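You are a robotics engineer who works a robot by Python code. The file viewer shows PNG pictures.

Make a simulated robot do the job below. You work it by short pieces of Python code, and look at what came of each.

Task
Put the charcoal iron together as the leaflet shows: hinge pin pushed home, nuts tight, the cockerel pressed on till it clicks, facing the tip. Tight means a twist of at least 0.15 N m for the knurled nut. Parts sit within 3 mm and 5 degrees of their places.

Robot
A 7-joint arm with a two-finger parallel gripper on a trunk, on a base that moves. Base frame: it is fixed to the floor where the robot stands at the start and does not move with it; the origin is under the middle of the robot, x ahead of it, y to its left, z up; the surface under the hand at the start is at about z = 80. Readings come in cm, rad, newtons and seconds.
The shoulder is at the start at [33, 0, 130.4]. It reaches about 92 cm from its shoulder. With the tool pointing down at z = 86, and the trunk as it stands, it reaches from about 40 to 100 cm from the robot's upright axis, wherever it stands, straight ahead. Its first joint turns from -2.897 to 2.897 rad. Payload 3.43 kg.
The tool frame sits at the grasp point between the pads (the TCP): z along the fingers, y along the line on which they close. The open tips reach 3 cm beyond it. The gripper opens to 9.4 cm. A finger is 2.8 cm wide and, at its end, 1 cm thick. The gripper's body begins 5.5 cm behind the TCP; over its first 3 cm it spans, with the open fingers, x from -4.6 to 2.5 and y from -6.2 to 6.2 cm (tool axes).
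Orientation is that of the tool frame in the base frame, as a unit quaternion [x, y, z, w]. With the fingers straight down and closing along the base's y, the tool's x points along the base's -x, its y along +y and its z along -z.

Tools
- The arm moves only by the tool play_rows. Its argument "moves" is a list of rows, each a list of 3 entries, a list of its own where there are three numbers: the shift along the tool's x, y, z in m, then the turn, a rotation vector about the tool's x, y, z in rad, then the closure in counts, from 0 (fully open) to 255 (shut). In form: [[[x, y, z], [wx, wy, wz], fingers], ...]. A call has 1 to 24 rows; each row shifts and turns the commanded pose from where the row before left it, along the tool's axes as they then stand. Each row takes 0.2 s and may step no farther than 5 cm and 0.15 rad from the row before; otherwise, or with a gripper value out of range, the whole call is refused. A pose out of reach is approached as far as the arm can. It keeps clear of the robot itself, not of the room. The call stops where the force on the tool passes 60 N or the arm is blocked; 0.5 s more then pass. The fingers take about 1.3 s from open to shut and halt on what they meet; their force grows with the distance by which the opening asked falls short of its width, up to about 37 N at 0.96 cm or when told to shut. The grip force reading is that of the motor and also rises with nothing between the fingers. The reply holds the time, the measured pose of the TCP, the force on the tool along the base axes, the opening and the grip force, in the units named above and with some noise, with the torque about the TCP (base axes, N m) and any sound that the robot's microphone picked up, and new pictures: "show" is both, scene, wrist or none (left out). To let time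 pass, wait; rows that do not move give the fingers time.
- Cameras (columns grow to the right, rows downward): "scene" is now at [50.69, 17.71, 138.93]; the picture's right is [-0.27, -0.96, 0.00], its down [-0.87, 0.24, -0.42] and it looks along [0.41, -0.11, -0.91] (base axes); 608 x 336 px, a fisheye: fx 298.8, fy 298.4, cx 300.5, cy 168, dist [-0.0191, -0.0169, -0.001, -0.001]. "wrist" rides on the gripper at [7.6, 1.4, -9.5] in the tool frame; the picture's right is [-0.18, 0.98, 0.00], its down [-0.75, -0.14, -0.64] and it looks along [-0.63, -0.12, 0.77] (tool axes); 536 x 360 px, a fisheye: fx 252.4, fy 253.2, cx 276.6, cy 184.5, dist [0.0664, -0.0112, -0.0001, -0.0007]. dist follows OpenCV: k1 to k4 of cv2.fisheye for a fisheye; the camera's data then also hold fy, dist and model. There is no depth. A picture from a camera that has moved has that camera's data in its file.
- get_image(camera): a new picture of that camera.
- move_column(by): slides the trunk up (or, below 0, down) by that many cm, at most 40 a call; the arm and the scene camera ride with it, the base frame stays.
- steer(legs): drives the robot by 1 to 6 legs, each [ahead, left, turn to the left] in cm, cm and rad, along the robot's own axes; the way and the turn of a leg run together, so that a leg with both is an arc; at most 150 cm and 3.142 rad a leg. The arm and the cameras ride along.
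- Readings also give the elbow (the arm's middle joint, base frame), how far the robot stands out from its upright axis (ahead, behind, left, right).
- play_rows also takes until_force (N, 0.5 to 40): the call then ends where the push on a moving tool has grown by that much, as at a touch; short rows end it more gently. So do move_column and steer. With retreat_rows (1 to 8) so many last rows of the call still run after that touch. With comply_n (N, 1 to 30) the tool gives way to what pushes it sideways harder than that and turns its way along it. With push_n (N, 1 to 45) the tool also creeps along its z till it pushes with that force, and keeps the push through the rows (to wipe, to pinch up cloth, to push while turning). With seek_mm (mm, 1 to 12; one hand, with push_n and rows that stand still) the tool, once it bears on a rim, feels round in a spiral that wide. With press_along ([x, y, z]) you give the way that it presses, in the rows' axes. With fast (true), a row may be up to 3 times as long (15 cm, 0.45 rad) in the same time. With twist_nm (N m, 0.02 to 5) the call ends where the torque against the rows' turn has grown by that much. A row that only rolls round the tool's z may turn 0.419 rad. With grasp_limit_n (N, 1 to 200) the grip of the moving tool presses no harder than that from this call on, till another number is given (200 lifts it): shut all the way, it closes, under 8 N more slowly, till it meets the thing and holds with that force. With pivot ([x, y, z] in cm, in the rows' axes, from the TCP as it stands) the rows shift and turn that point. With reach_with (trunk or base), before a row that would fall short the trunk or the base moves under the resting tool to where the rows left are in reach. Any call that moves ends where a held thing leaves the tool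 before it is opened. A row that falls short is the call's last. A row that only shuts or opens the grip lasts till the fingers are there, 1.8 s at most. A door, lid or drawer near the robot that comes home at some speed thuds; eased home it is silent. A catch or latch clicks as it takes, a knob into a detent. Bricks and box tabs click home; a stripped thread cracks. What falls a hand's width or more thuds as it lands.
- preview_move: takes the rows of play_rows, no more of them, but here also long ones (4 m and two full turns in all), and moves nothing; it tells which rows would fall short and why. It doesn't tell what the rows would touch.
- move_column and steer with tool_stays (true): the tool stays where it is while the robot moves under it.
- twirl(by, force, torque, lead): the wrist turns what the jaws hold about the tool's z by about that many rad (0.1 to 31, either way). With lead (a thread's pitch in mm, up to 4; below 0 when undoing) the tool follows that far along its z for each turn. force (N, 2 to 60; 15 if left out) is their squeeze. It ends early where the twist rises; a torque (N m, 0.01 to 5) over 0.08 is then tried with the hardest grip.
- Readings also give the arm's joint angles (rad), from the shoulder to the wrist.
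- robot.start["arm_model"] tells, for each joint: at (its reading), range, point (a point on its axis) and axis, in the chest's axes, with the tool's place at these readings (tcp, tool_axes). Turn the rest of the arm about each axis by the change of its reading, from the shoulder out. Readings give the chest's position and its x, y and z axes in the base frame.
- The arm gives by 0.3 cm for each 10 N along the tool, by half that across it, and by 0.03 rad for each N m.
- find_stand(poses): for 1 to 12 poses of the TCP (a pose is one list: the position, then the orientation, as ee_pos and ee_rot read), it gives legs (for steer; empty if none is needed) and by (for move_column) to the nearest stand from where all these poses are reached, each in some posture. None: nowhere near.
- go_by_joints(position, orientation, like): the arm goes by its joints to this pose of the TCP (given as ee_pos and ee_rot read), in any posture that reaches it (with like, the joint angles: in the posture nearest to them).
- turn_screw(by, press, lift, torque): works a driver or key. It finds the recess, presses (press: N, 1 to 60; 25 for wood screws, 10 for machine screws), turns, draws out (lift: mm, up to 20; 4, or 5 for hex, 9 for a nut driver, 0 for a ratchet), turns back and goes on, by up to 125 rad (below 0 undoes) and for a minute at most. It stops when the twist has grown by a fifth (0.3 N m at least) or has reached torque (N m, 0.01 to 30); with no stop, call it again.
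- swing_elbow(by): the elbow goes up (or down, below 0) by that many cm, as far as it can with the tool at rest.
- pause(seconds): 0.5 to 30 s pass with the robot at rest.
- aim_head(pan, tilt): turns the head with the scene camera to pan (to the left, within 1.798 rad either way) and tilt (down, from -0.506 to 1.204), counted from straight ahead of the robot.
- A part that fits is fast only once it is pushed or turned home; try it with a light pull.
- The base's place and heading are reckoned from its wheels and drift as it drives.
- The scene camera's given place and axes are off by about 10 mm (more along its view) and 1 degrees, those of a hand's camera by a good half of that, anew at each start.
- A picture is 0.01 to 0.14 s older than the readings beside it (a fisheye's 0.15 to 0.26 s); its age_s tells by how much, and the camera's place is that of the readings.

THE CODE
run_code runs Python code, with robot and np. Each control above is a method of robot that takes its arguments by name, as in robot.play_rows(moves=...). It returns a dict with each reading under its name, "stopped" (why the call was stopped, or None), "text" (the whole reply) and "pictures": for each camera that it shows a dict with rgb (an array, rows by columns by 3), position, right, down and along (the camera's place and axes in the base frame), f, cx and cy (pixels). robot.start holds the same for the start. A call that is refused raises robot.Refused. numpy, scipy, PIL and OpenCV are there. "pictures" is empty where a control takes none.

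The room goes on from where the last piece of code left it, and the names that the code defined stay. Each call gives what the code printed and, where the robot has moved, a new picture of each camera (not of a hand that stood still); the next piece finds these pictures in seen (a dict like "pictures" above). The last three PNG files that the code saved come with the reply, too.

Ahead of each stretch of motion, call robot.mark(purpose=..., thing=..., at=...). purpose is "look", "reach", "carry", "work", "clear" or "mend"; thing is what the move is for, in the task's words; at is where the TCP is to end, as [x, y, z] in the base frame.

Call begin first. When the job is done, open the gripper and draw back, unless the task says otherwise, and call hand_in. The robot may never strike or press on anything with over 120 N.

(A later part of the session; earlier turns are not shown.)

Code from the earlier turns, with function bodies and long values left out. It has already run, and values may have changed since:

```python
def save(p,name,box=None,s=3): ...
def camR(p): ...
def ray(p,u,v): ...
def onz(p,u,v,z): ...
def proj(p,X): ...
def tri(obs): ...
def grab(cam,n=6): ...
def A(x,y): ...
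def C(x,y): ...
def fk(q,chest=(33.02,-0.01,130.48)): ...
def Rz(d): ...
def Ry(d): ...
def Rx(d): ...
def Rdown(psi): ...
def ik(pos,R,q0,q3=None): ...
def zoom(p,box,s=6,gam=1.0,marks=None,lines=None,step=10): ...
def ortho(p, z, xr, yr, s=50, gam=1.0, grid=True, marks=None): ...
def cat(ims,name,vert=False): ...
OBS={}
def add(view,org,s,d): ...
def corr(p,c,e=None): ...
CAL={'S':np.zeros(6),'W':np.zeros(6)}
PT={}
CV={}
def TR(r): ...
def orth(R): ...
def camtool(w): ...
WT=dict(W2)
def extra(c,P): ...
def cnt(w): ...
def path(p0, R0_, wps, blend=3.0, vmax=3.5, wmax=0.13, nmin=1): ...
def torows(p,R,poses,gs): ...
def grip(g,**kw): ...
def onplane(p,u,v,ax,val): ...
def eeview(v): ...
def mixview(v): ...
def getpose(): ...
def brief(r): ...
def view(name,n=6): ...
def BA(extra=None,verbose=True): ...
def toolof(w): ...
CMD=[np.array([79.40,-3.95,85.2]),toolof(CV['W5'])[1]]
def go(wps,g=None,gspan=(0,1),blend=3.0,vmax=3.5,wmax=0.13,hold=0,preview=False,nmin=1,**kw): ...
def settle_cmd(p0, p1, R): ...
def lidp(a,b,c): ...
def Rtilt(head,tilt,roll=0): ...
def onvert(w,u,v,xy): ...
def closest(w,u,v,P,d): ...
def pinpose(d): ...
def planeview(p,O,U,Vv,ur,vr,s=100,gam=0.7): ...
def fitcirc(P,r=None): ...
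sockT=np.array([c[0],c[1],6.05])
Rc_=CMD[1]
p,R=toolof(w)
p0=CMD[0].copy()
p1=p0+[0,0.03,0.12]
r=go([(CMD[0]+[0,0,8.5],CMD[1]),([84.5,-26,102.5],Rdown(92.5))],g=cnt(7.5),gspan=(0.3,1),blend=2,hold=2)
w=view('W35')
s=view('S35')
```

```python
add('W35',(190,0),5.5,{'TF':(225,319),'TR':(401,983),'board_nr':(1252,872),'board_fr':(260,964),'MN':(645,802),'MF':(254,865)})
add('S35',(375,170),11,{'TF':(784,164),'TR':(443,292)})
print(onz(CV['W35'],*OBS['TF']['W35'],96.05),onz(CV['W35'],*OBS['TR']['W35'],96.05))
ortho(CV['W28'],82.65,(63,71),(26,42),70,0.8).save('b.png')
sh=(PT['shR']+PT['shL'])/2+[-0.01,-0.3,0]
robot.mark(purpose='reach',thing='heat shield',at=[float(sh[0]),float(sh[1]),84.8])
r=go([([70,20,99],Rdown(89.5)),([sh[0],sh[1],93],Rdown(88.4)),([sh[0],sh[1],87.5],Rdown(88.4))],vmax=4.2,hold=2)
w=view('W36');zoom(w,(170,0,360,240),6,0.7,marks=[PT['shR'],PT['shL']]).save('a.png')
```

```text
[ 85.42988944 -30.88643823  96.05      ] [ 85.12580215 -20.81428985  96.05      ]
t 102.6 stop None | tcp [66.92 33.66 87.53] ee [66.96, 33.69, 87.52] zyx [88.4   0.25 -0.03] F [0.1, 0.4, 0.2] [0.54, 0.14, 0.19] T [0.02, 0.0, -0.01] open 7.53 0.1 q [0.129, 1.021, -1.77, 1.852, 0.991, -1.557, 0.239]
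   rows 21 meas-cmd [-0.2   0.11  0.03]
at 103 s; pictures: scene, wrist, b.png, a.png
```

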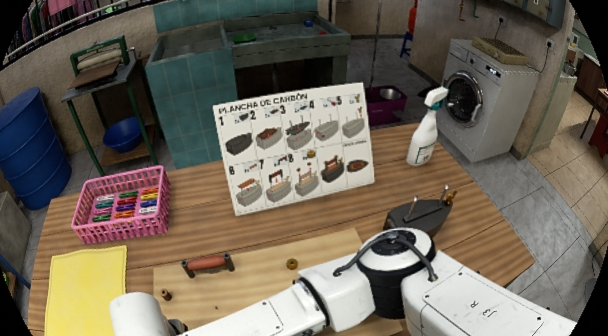

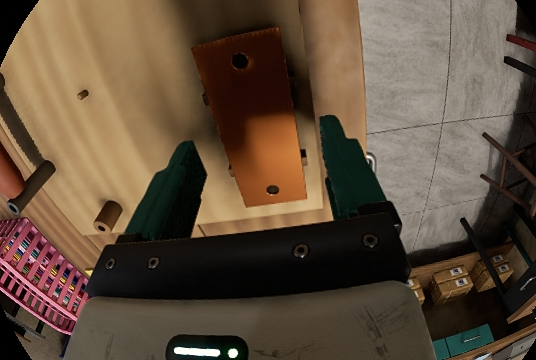

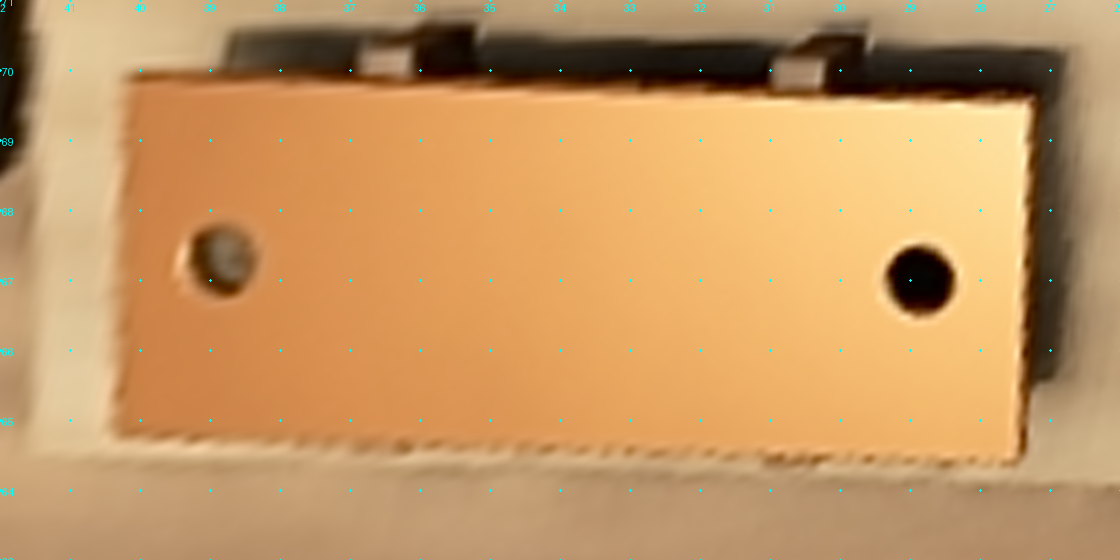

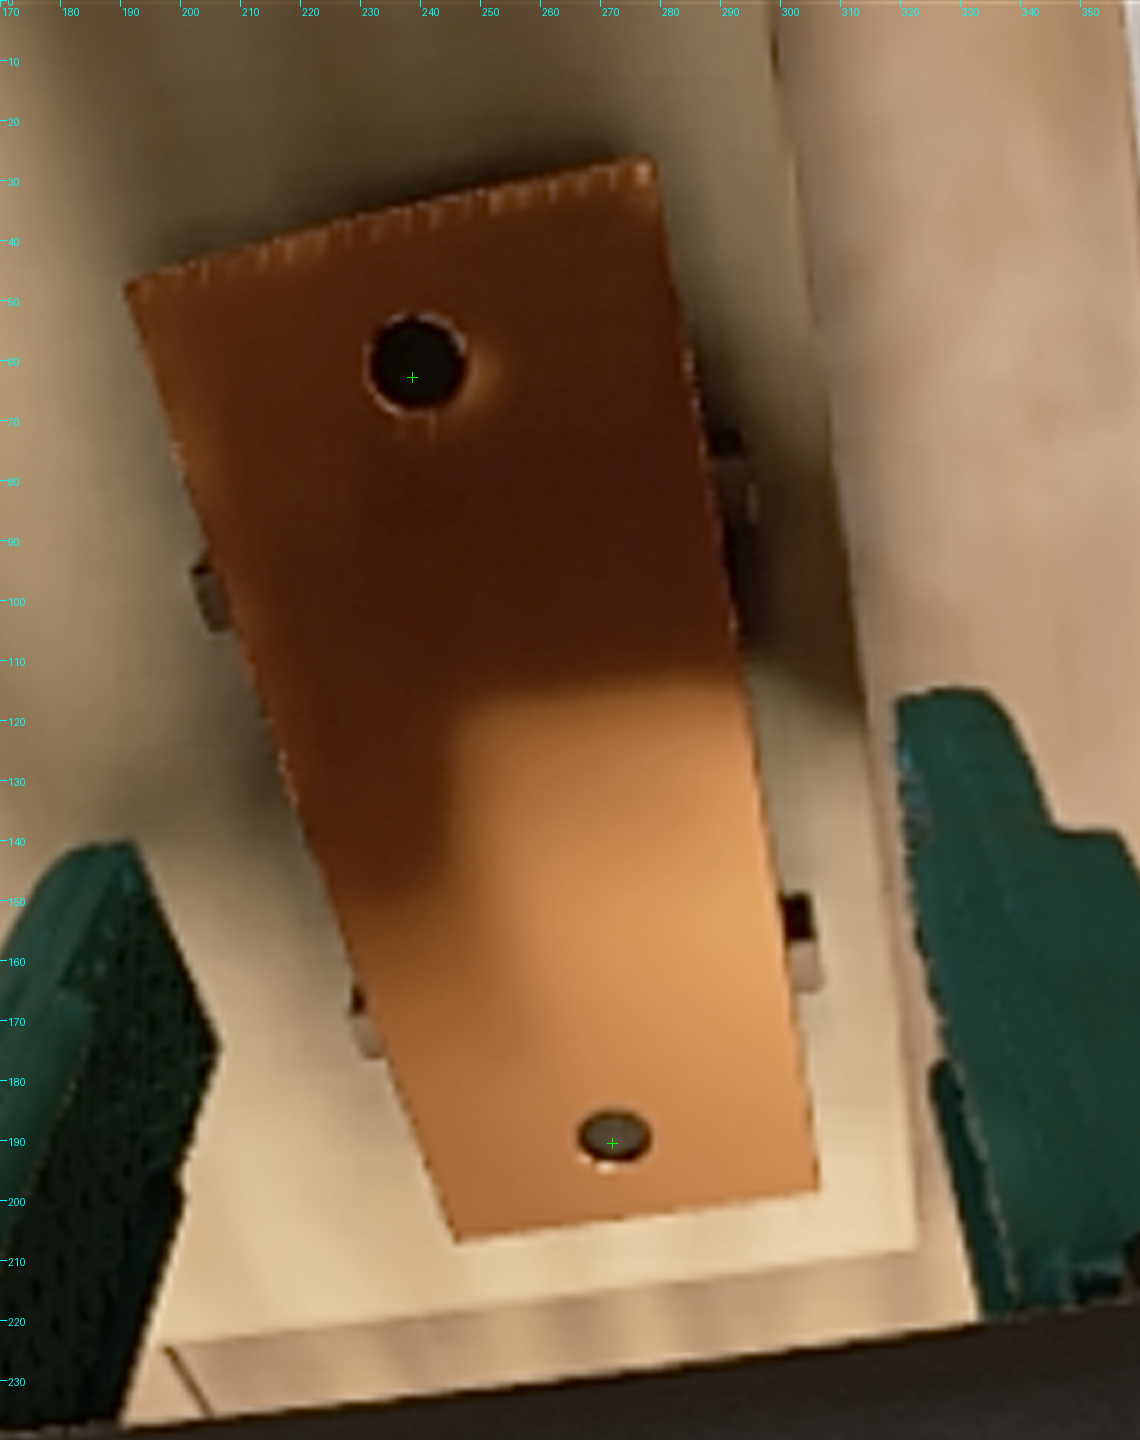

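```python
add('W36',(170,0),6,{'shR':(417,364),'shL':(614,1136)})
w=CV['W36'];p,R=toolof(w);a=onz(w,*OBS['shR']['W36'],82.65);b=onz(w,*OBS['shL']['W36'],82.65);print(a,b,np.degrees(np.arctan2(b[1]-a[1],b[0]-a[0])))
t=(a+b)/2+[-.01,-.3,2.15];d=t-p;print(d)
CMD[0]=CMD[0]+[-.13,.15,0];d-=0
r=go([(CMD[0]+d,Rdown(88.35))],vmax=1.5,g=cnt(6.6),gspan=(.3,1))
r=grip(255)
w=view('W37');zoom(w,(170,0,360,240),6,0.7).save('a.png')
```

```text
[66.90087943 28.74520427 82.65      ] [67.22655401 38.73213123 82.65      ] 88.1322413879469
[ 0.13622651 -0.22290922 -2.73264302]
t 103.7 stop None | tcp [67.25 33.24 84.77] ee [67.28, 33.26, 84.8] zyx [88.28  0.23  0.08] F [-0.8, 0.4, -0.8] None T [0.0, -0.01, -0.01] open 6.63 0.1 q [0.134, 1.004, -1.813, 1.801, 0.963, -1.501, 0.218]
   rows 4 meas-cmd [ 0.13 -0.24  0.  ]
t 105.6 stop None | tcp [67.26 33.25 84.82] ee [67.29, 33.27, 84.85] zyx [88.31  0.24  0.11] F [-1.8, -0.5, 3.8] [-0.51, -0.23, 0.66] T [0.03, 0.02, 0.03] open 5.14 36.3 q [0.134, 1.002, -1.812, 1.801, 0.963, -1.503, 0.216]
at 106 s; pictures: scene, wrist, a.png
```

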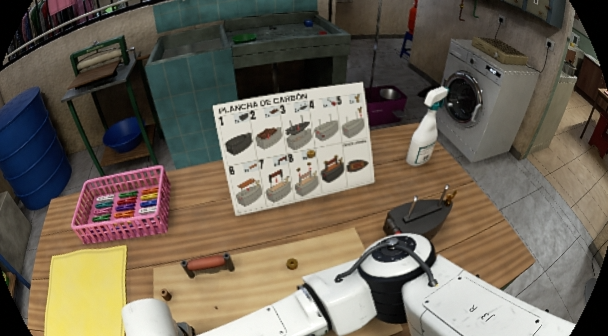

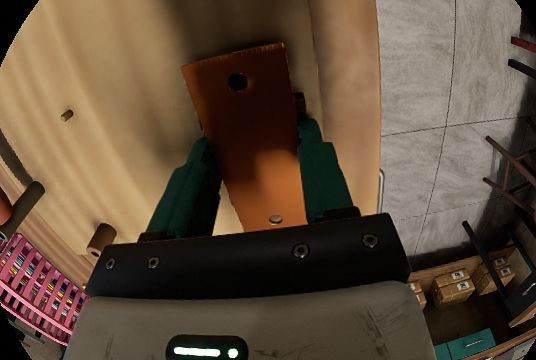

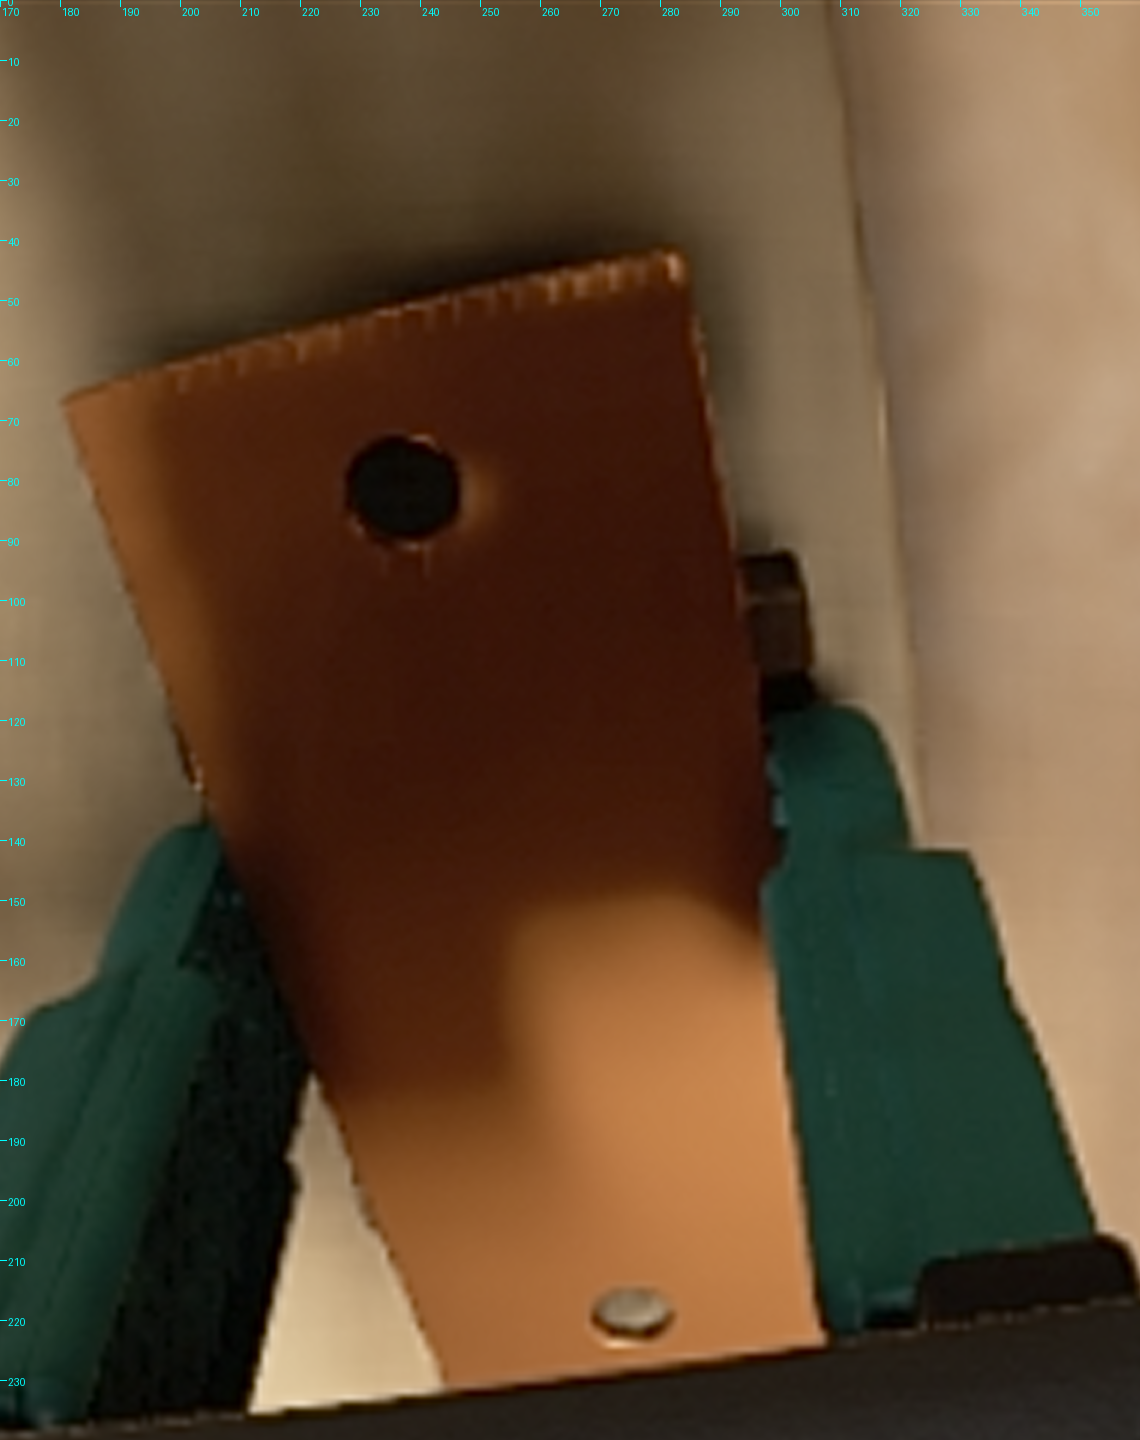

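```python
BA(extra,['T','M']);WC=corr(WT,CAL['W'])
def pairT(uvF,uvR,L=10.0):
    from scipy.optimize import brentq
    z=brentq(lambda z:np.linalg.norm(onplane(WC,*uvF,2,z)-onplane(WC,*uvR,2,z))-L,-7,20);return onplane(WC,*uvF,2,z),onplane(WC,*uvR,2,z)
hF,hRr=pairT((237.3,81.7),(275.6,218.8));print(hF,hRr)
def align(hF,hR,sF,sR,ztop):
    a=np.degrees(np.arctan2(*(sF-sR)[1::-1]));v=Rdown(0)@(hF-hR);psi=(a-np.degrees(np.arctan2(v[1],v[0])))%360
    R=Rdown(psi);t=(sF+sR)/2;t[2]=ztop;return t-R@((hF+hR)/2),psi
p,R=toolof(CV['W35']);a,b=pairT(OBS['TF']['W35'],OBS['TR']['W35']);sF=p+R@a;sR=p+R@b;print(sF,sR)
t,psi=align(hF,hRr,sF,sR,96.95);print(t,psi)
CMD[0]=CMD[0]+[.1,-.15,0]
robot.mark(purpose='carry',thing='heat shield',at=[float(a) for a in t])
r=go([(CMD[0]+[0,0,6],CMD[1]),([72,18,98],Rdown(89)),([t[0],-12,101.5],Rdown(psi)),(t+[0,0,2.4],Rdown(psi)),(t,Rdown(psi))],vmax=4.2,hold=2)
w=view('W38');zoom(w,(170,0,440,240),5.5,0.6,marks=[sF,sR,PT['board_nr']]).save('a.png')
s=view('S38');zoom(s,(395,160,470,225),15,0.6,marks=[sF,sR]).save('b.png')
```

```text
TF [ 85.47 -30.83  95.97] [0.07 0.07 0.21] err (0.5, 'S35')
TR [ 85.12 -20.76  96.08] [0.06 0.1  0.14] err (0.2, 'S35')
S [ 0.896 -0.485 -1.126  0.008 -0.004  0.005] 
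W [ 1.0554  0.1411 -0.6938 -0.0031  0.0039  0.0057] [0.03  0.037 0.058 0.001 0.001 0.001] cost 87.8 321
[ 4.41335444 -0.01297981  2.1475309 ] [-5.58664416 -0.0076815   2.1475309 ]
[ 85.39938437 -30.88992027  96.28612201] [ 85.0965092  -20.89454434  96.25916706]
[ 85.2550781  -26.47892478  99.0975309 ] 91.70526156282732
t 110.4 stop None | tcp [ 85.25 -26.47  99.13] ee [85.34, -26.5, 99.13] zyx [91.64  0.11  0.16] F [0.5, -0.6, -0.8] [0.1, -0.62, -1.96] T [-0.01, 0.0, 0.01] open 5.14 36.5 q [1.148, 1.358, -1.642, 1.58, 1.358, -1.506, -1.154]
   rows 22 meas-cmd [-0.01  0.01  0.03]
at 110 s; pictures: scene, wrist, a.png, b.png
```

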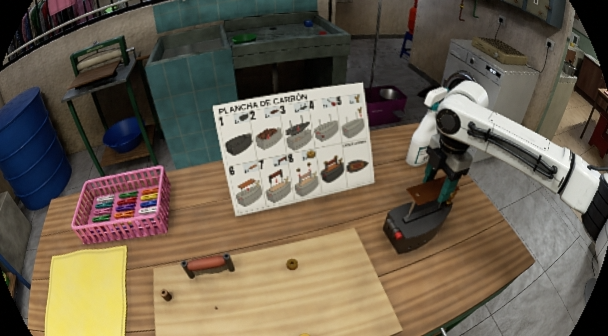

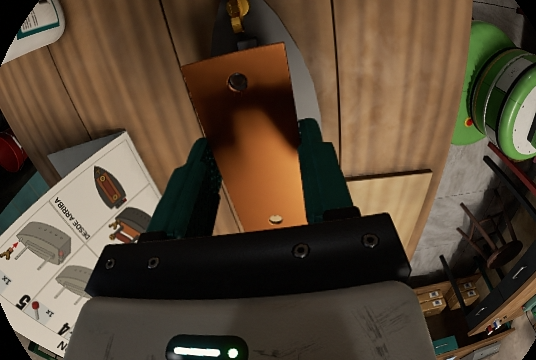

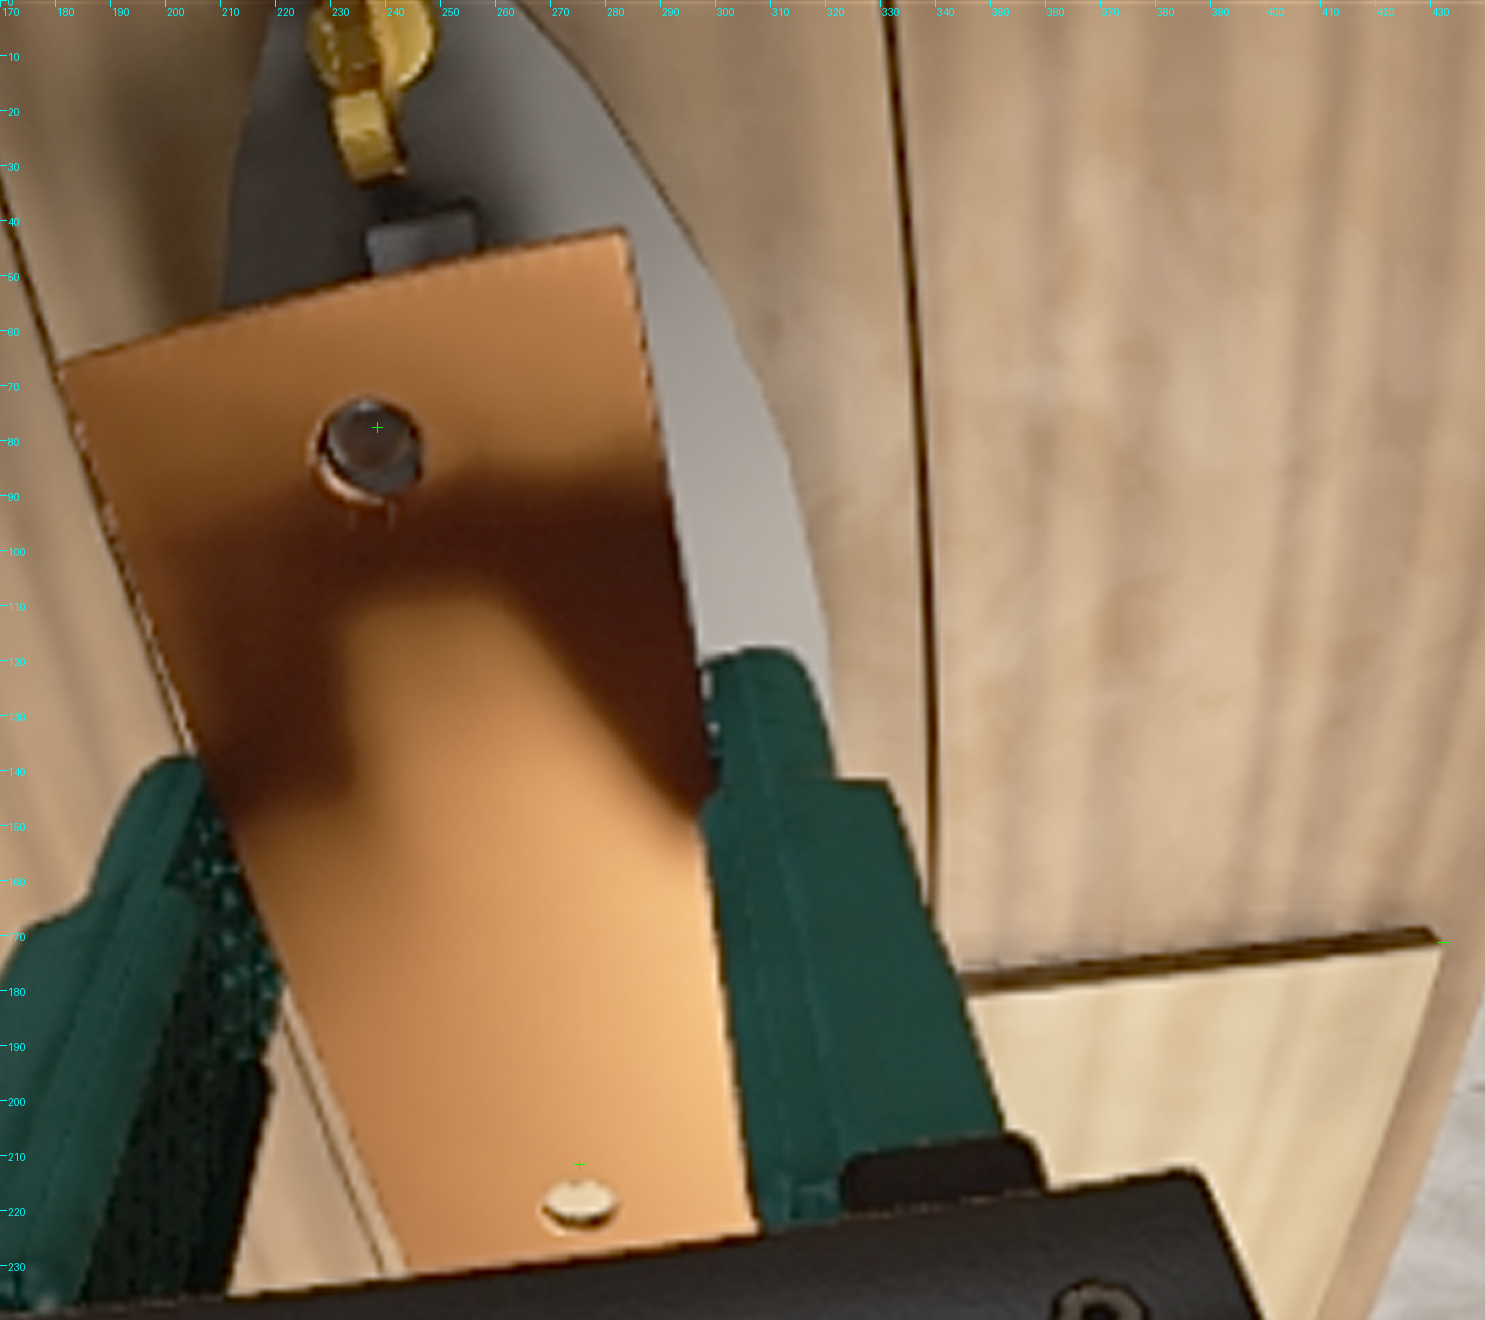

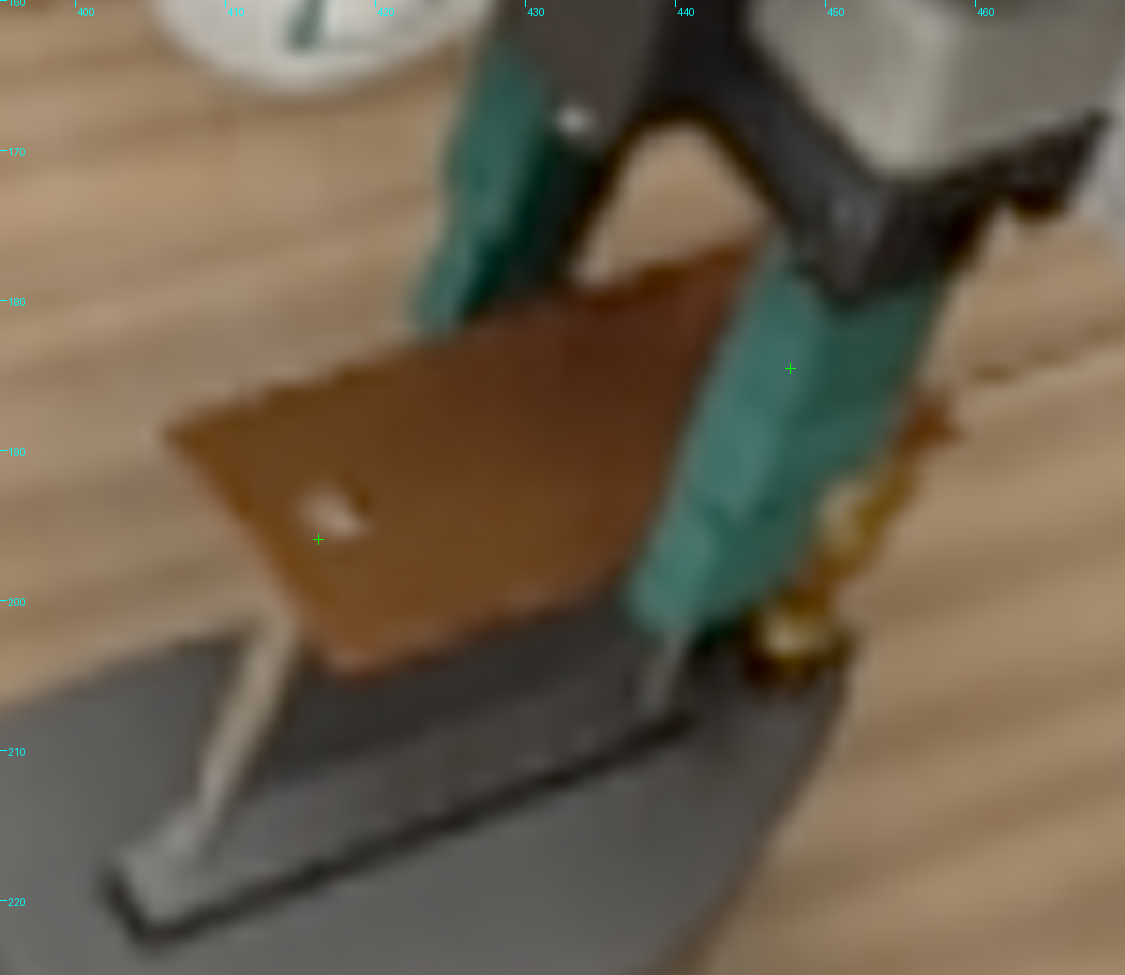

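```python
Rc_=Rdown(psi+0.15);p0=CMD[0]+[0.03,0.1,-0.15];p1=np.r_[p0[:2],90.55]
robot.mark(purpose='carry',thing='heat shield',at=[float(p0[0]),float(p0[1]),90.9])
r=go([(p0,Rc_),(p1,Rc_)],vmax=0.5,blend=0.01,until_force=5)
if r['stopped']: settle_cmd(p0,p1,Rc_)
w=view('W39');zoom(w,(170,0,360,240),5.5,0.6).save('a.png')
s=view('S39');zoom(s,(380,170,465,255),12,0.6).save('b.png')
```

```text
t 114.9 stop stopped in row 20: the force on the tool changed by as much as was asked; the commanded pose now lies on the row's line, as far along as the tool got | tcp [ 85.25 -26.39  90.95] ee [85.27, -26.34, 90.88] zyx [91.65  0.11  0.16] F [0.8, -0.6, -1.1] None T [-0.03, -0.05, -0.01] open 5.14 36.6 q [1.117, 1.255, -1.726, 1.473, 1.265, -1.396, -1.194]
   >> stopped in row 20: the force on the tool changed by as much as was asked; the commanded pose now lies on the row's line, as far along as the tool got
at 115 s; pictures: scene, wrist, a.png, b.png
```

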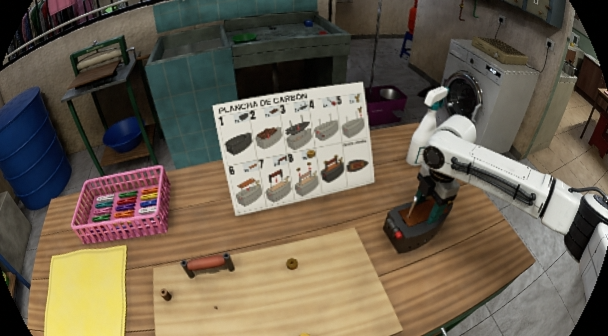

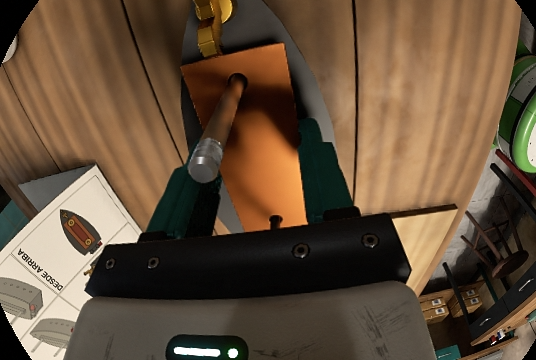

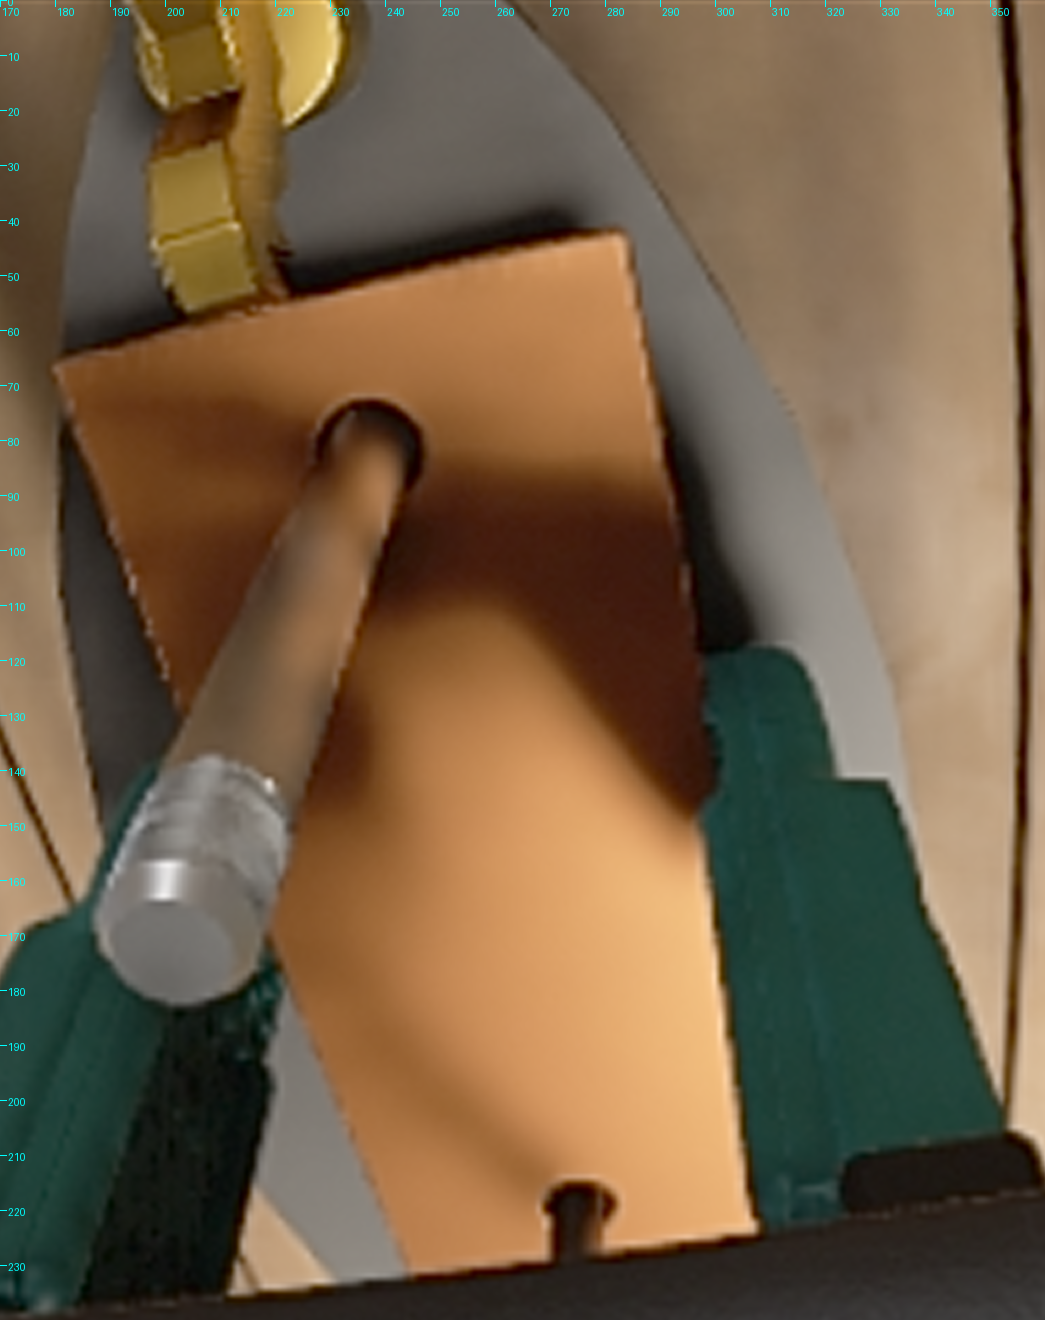

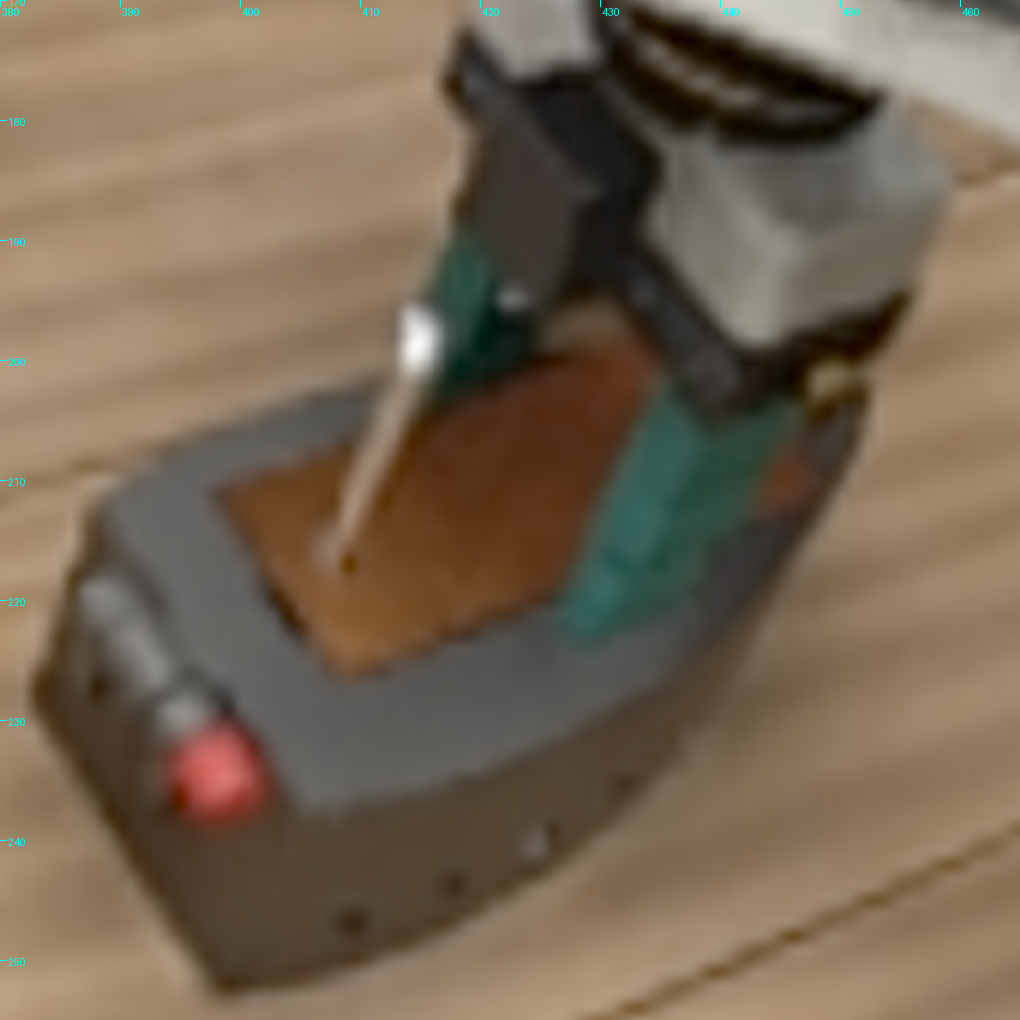

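```python
add('W38',(170,0),5.5,{'board_nr':(1443,945)});add('W39',(170,0),5.5,{'TF':(175,952)})
planeview(CV['W18'],[88.97,27.22,0],[-.036,-1,0],[0,0,1],(-7,7),(80,89),80).save('b.png')
robot.mark(purpose='clear',thing='heat shield',at=[85.3,-26,101])
r=grip(cnt(6.6))
hc=(PT['hR']+PT['hL'])/2
r=go([(np.r_[CMD[0][:2],100.5],CMD[1])],vmax=4.2)
robot.mark(purpose='reach',thing='handle',at=[float(hc[0]),float(hc[1]),87.8])
r=go([([86,-15,101.5],Rdown(91)),([hc[0],hc[1]-0.5,98],Rdown(88)),([hc[0],hc[1],91.5],Rdown(88))],g=cnt(5.0),vmax=4.2,hold=2)
w=view('W40');zoom(w,(170,0,360,240),6,0.7,marks=[PT['hR'],PT['hL']]).save('a.png')
```

```text
t 115.8 stop None | tcp [ 85.28 -26.39  90.9 ] ee [85.3, -26.34, 90.83] zyx [91.66  0.1   0.18] F [-0.3, 0.4, -0.7] [-0.4, 0.19, -0.14] T [0.0, 0.0, -0.02] open 6.61 0.0 q [1.117, 1.255, -1.726, 1.47, 1.265, -1.395, -1.194]
t 117.3 stop None | tcp [ 85.12 -26.54 100.66] ee [85.03, -26.52, 100.66] zyx [91.61  0.13  0.07] F [0.4, 0.0, 0.8] None T [0.02, -0.01, 0.01] open 6.61 0.0 q [1.154, 1.381, -1.621, 1.599, 1.377, -1.529, -1.147]
   rows 5 meas-cmd [-0.16 -0.17  0.16]
t 121.2 stop None | tcp [88.98 27.23 91.59] ee [88.99, 27.16, 91.66] zyx [87.97  0.18  0.11] F [0.3, -0.3, 0.6] [-0.11, 0.26, -0.3] T [-0.02, 0.04, 0.01] open 5.13 0.1 q [0.091, 1.218, -1.6, 1.267, 1.241, -1.443, -0.332]
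   rows 19 meas-cmd [0.02 0.02 0.09]
at 121 s; pictures: scene, wrist, b.png, a.png
```

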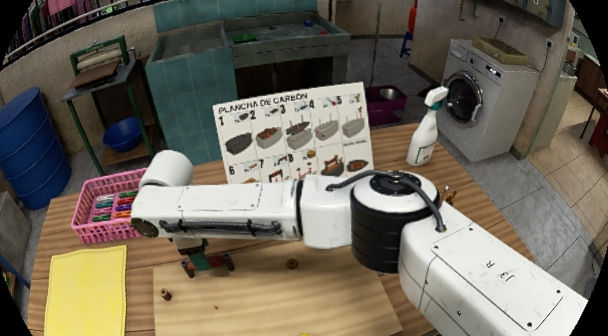

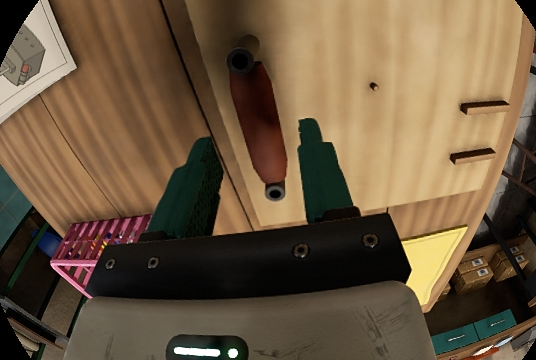

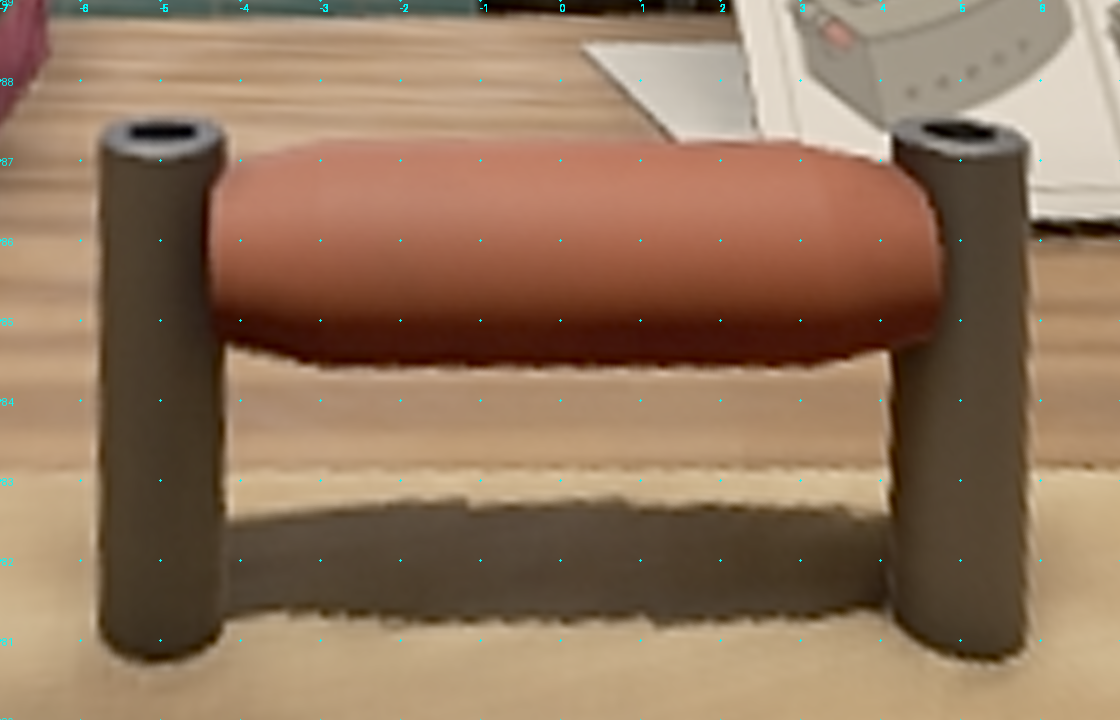

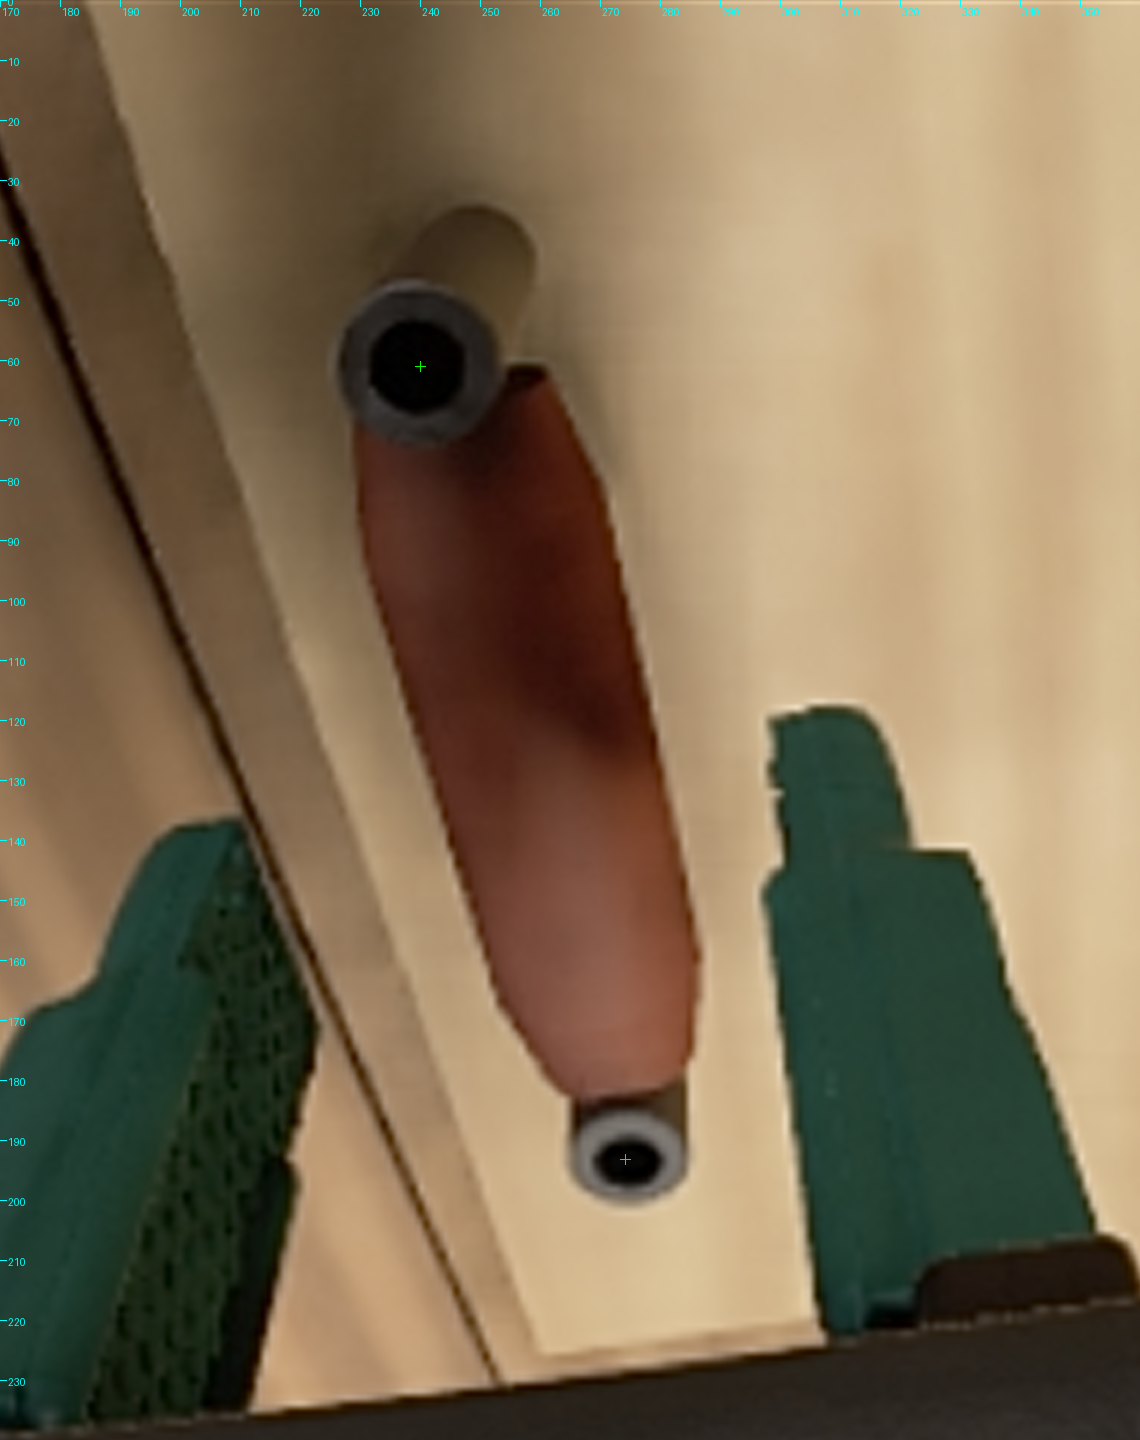

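```python
add('W40',(170,0),6,{'hR':(417,367),'hL':(628,1162)})
r=go([([hc[0]-0.05,hc[1],87.9],Rdown(88))],g=cnt(4.0),vmax=1.5,hold=1)
w=view('W41')
r=grip(255)
w=view('W42');cat([zoom(CV['W41'],(200,30,320,250),6,0.5,marks=[PT['hR'],PT['hL']]),zoom(w,(200,30,320,250),6,0.5,marks=[PT['hR'],PT['hL']])],'a.png')
```

```text
t 123.0 stop None | tcp [89.03 27.15 87.79] ee [89.06, 27.11, 87.82] zyx [87.91  0.04  0.14] F [0.0, 0.3, -0.1] None T [-0.01, -0.01, 0.02] open 3.9 0.0 q [0.061, 1.182, -1.637, 1.183, 1.23, -1.372, -0.365]
   rows 6 meas-cmd [ 0.12 -0.06 -0.11]
t 123.6 stop None | tcp [88.96 27.09 87.84] ee [88.87, 27.1, 87.84] zyx [88.05  0.13  0.27] F [-0.4, -0.4, -0.2] [-0.14, -0.37, 0.01] T [-0.04, 0.0, 0.0] open 2.59 37.1 q [0.059, 1.182, -1.637, 1.183, 1.23, -1.374, -0.365]
at 124 s; pictures: scene, wrist, a.png
```

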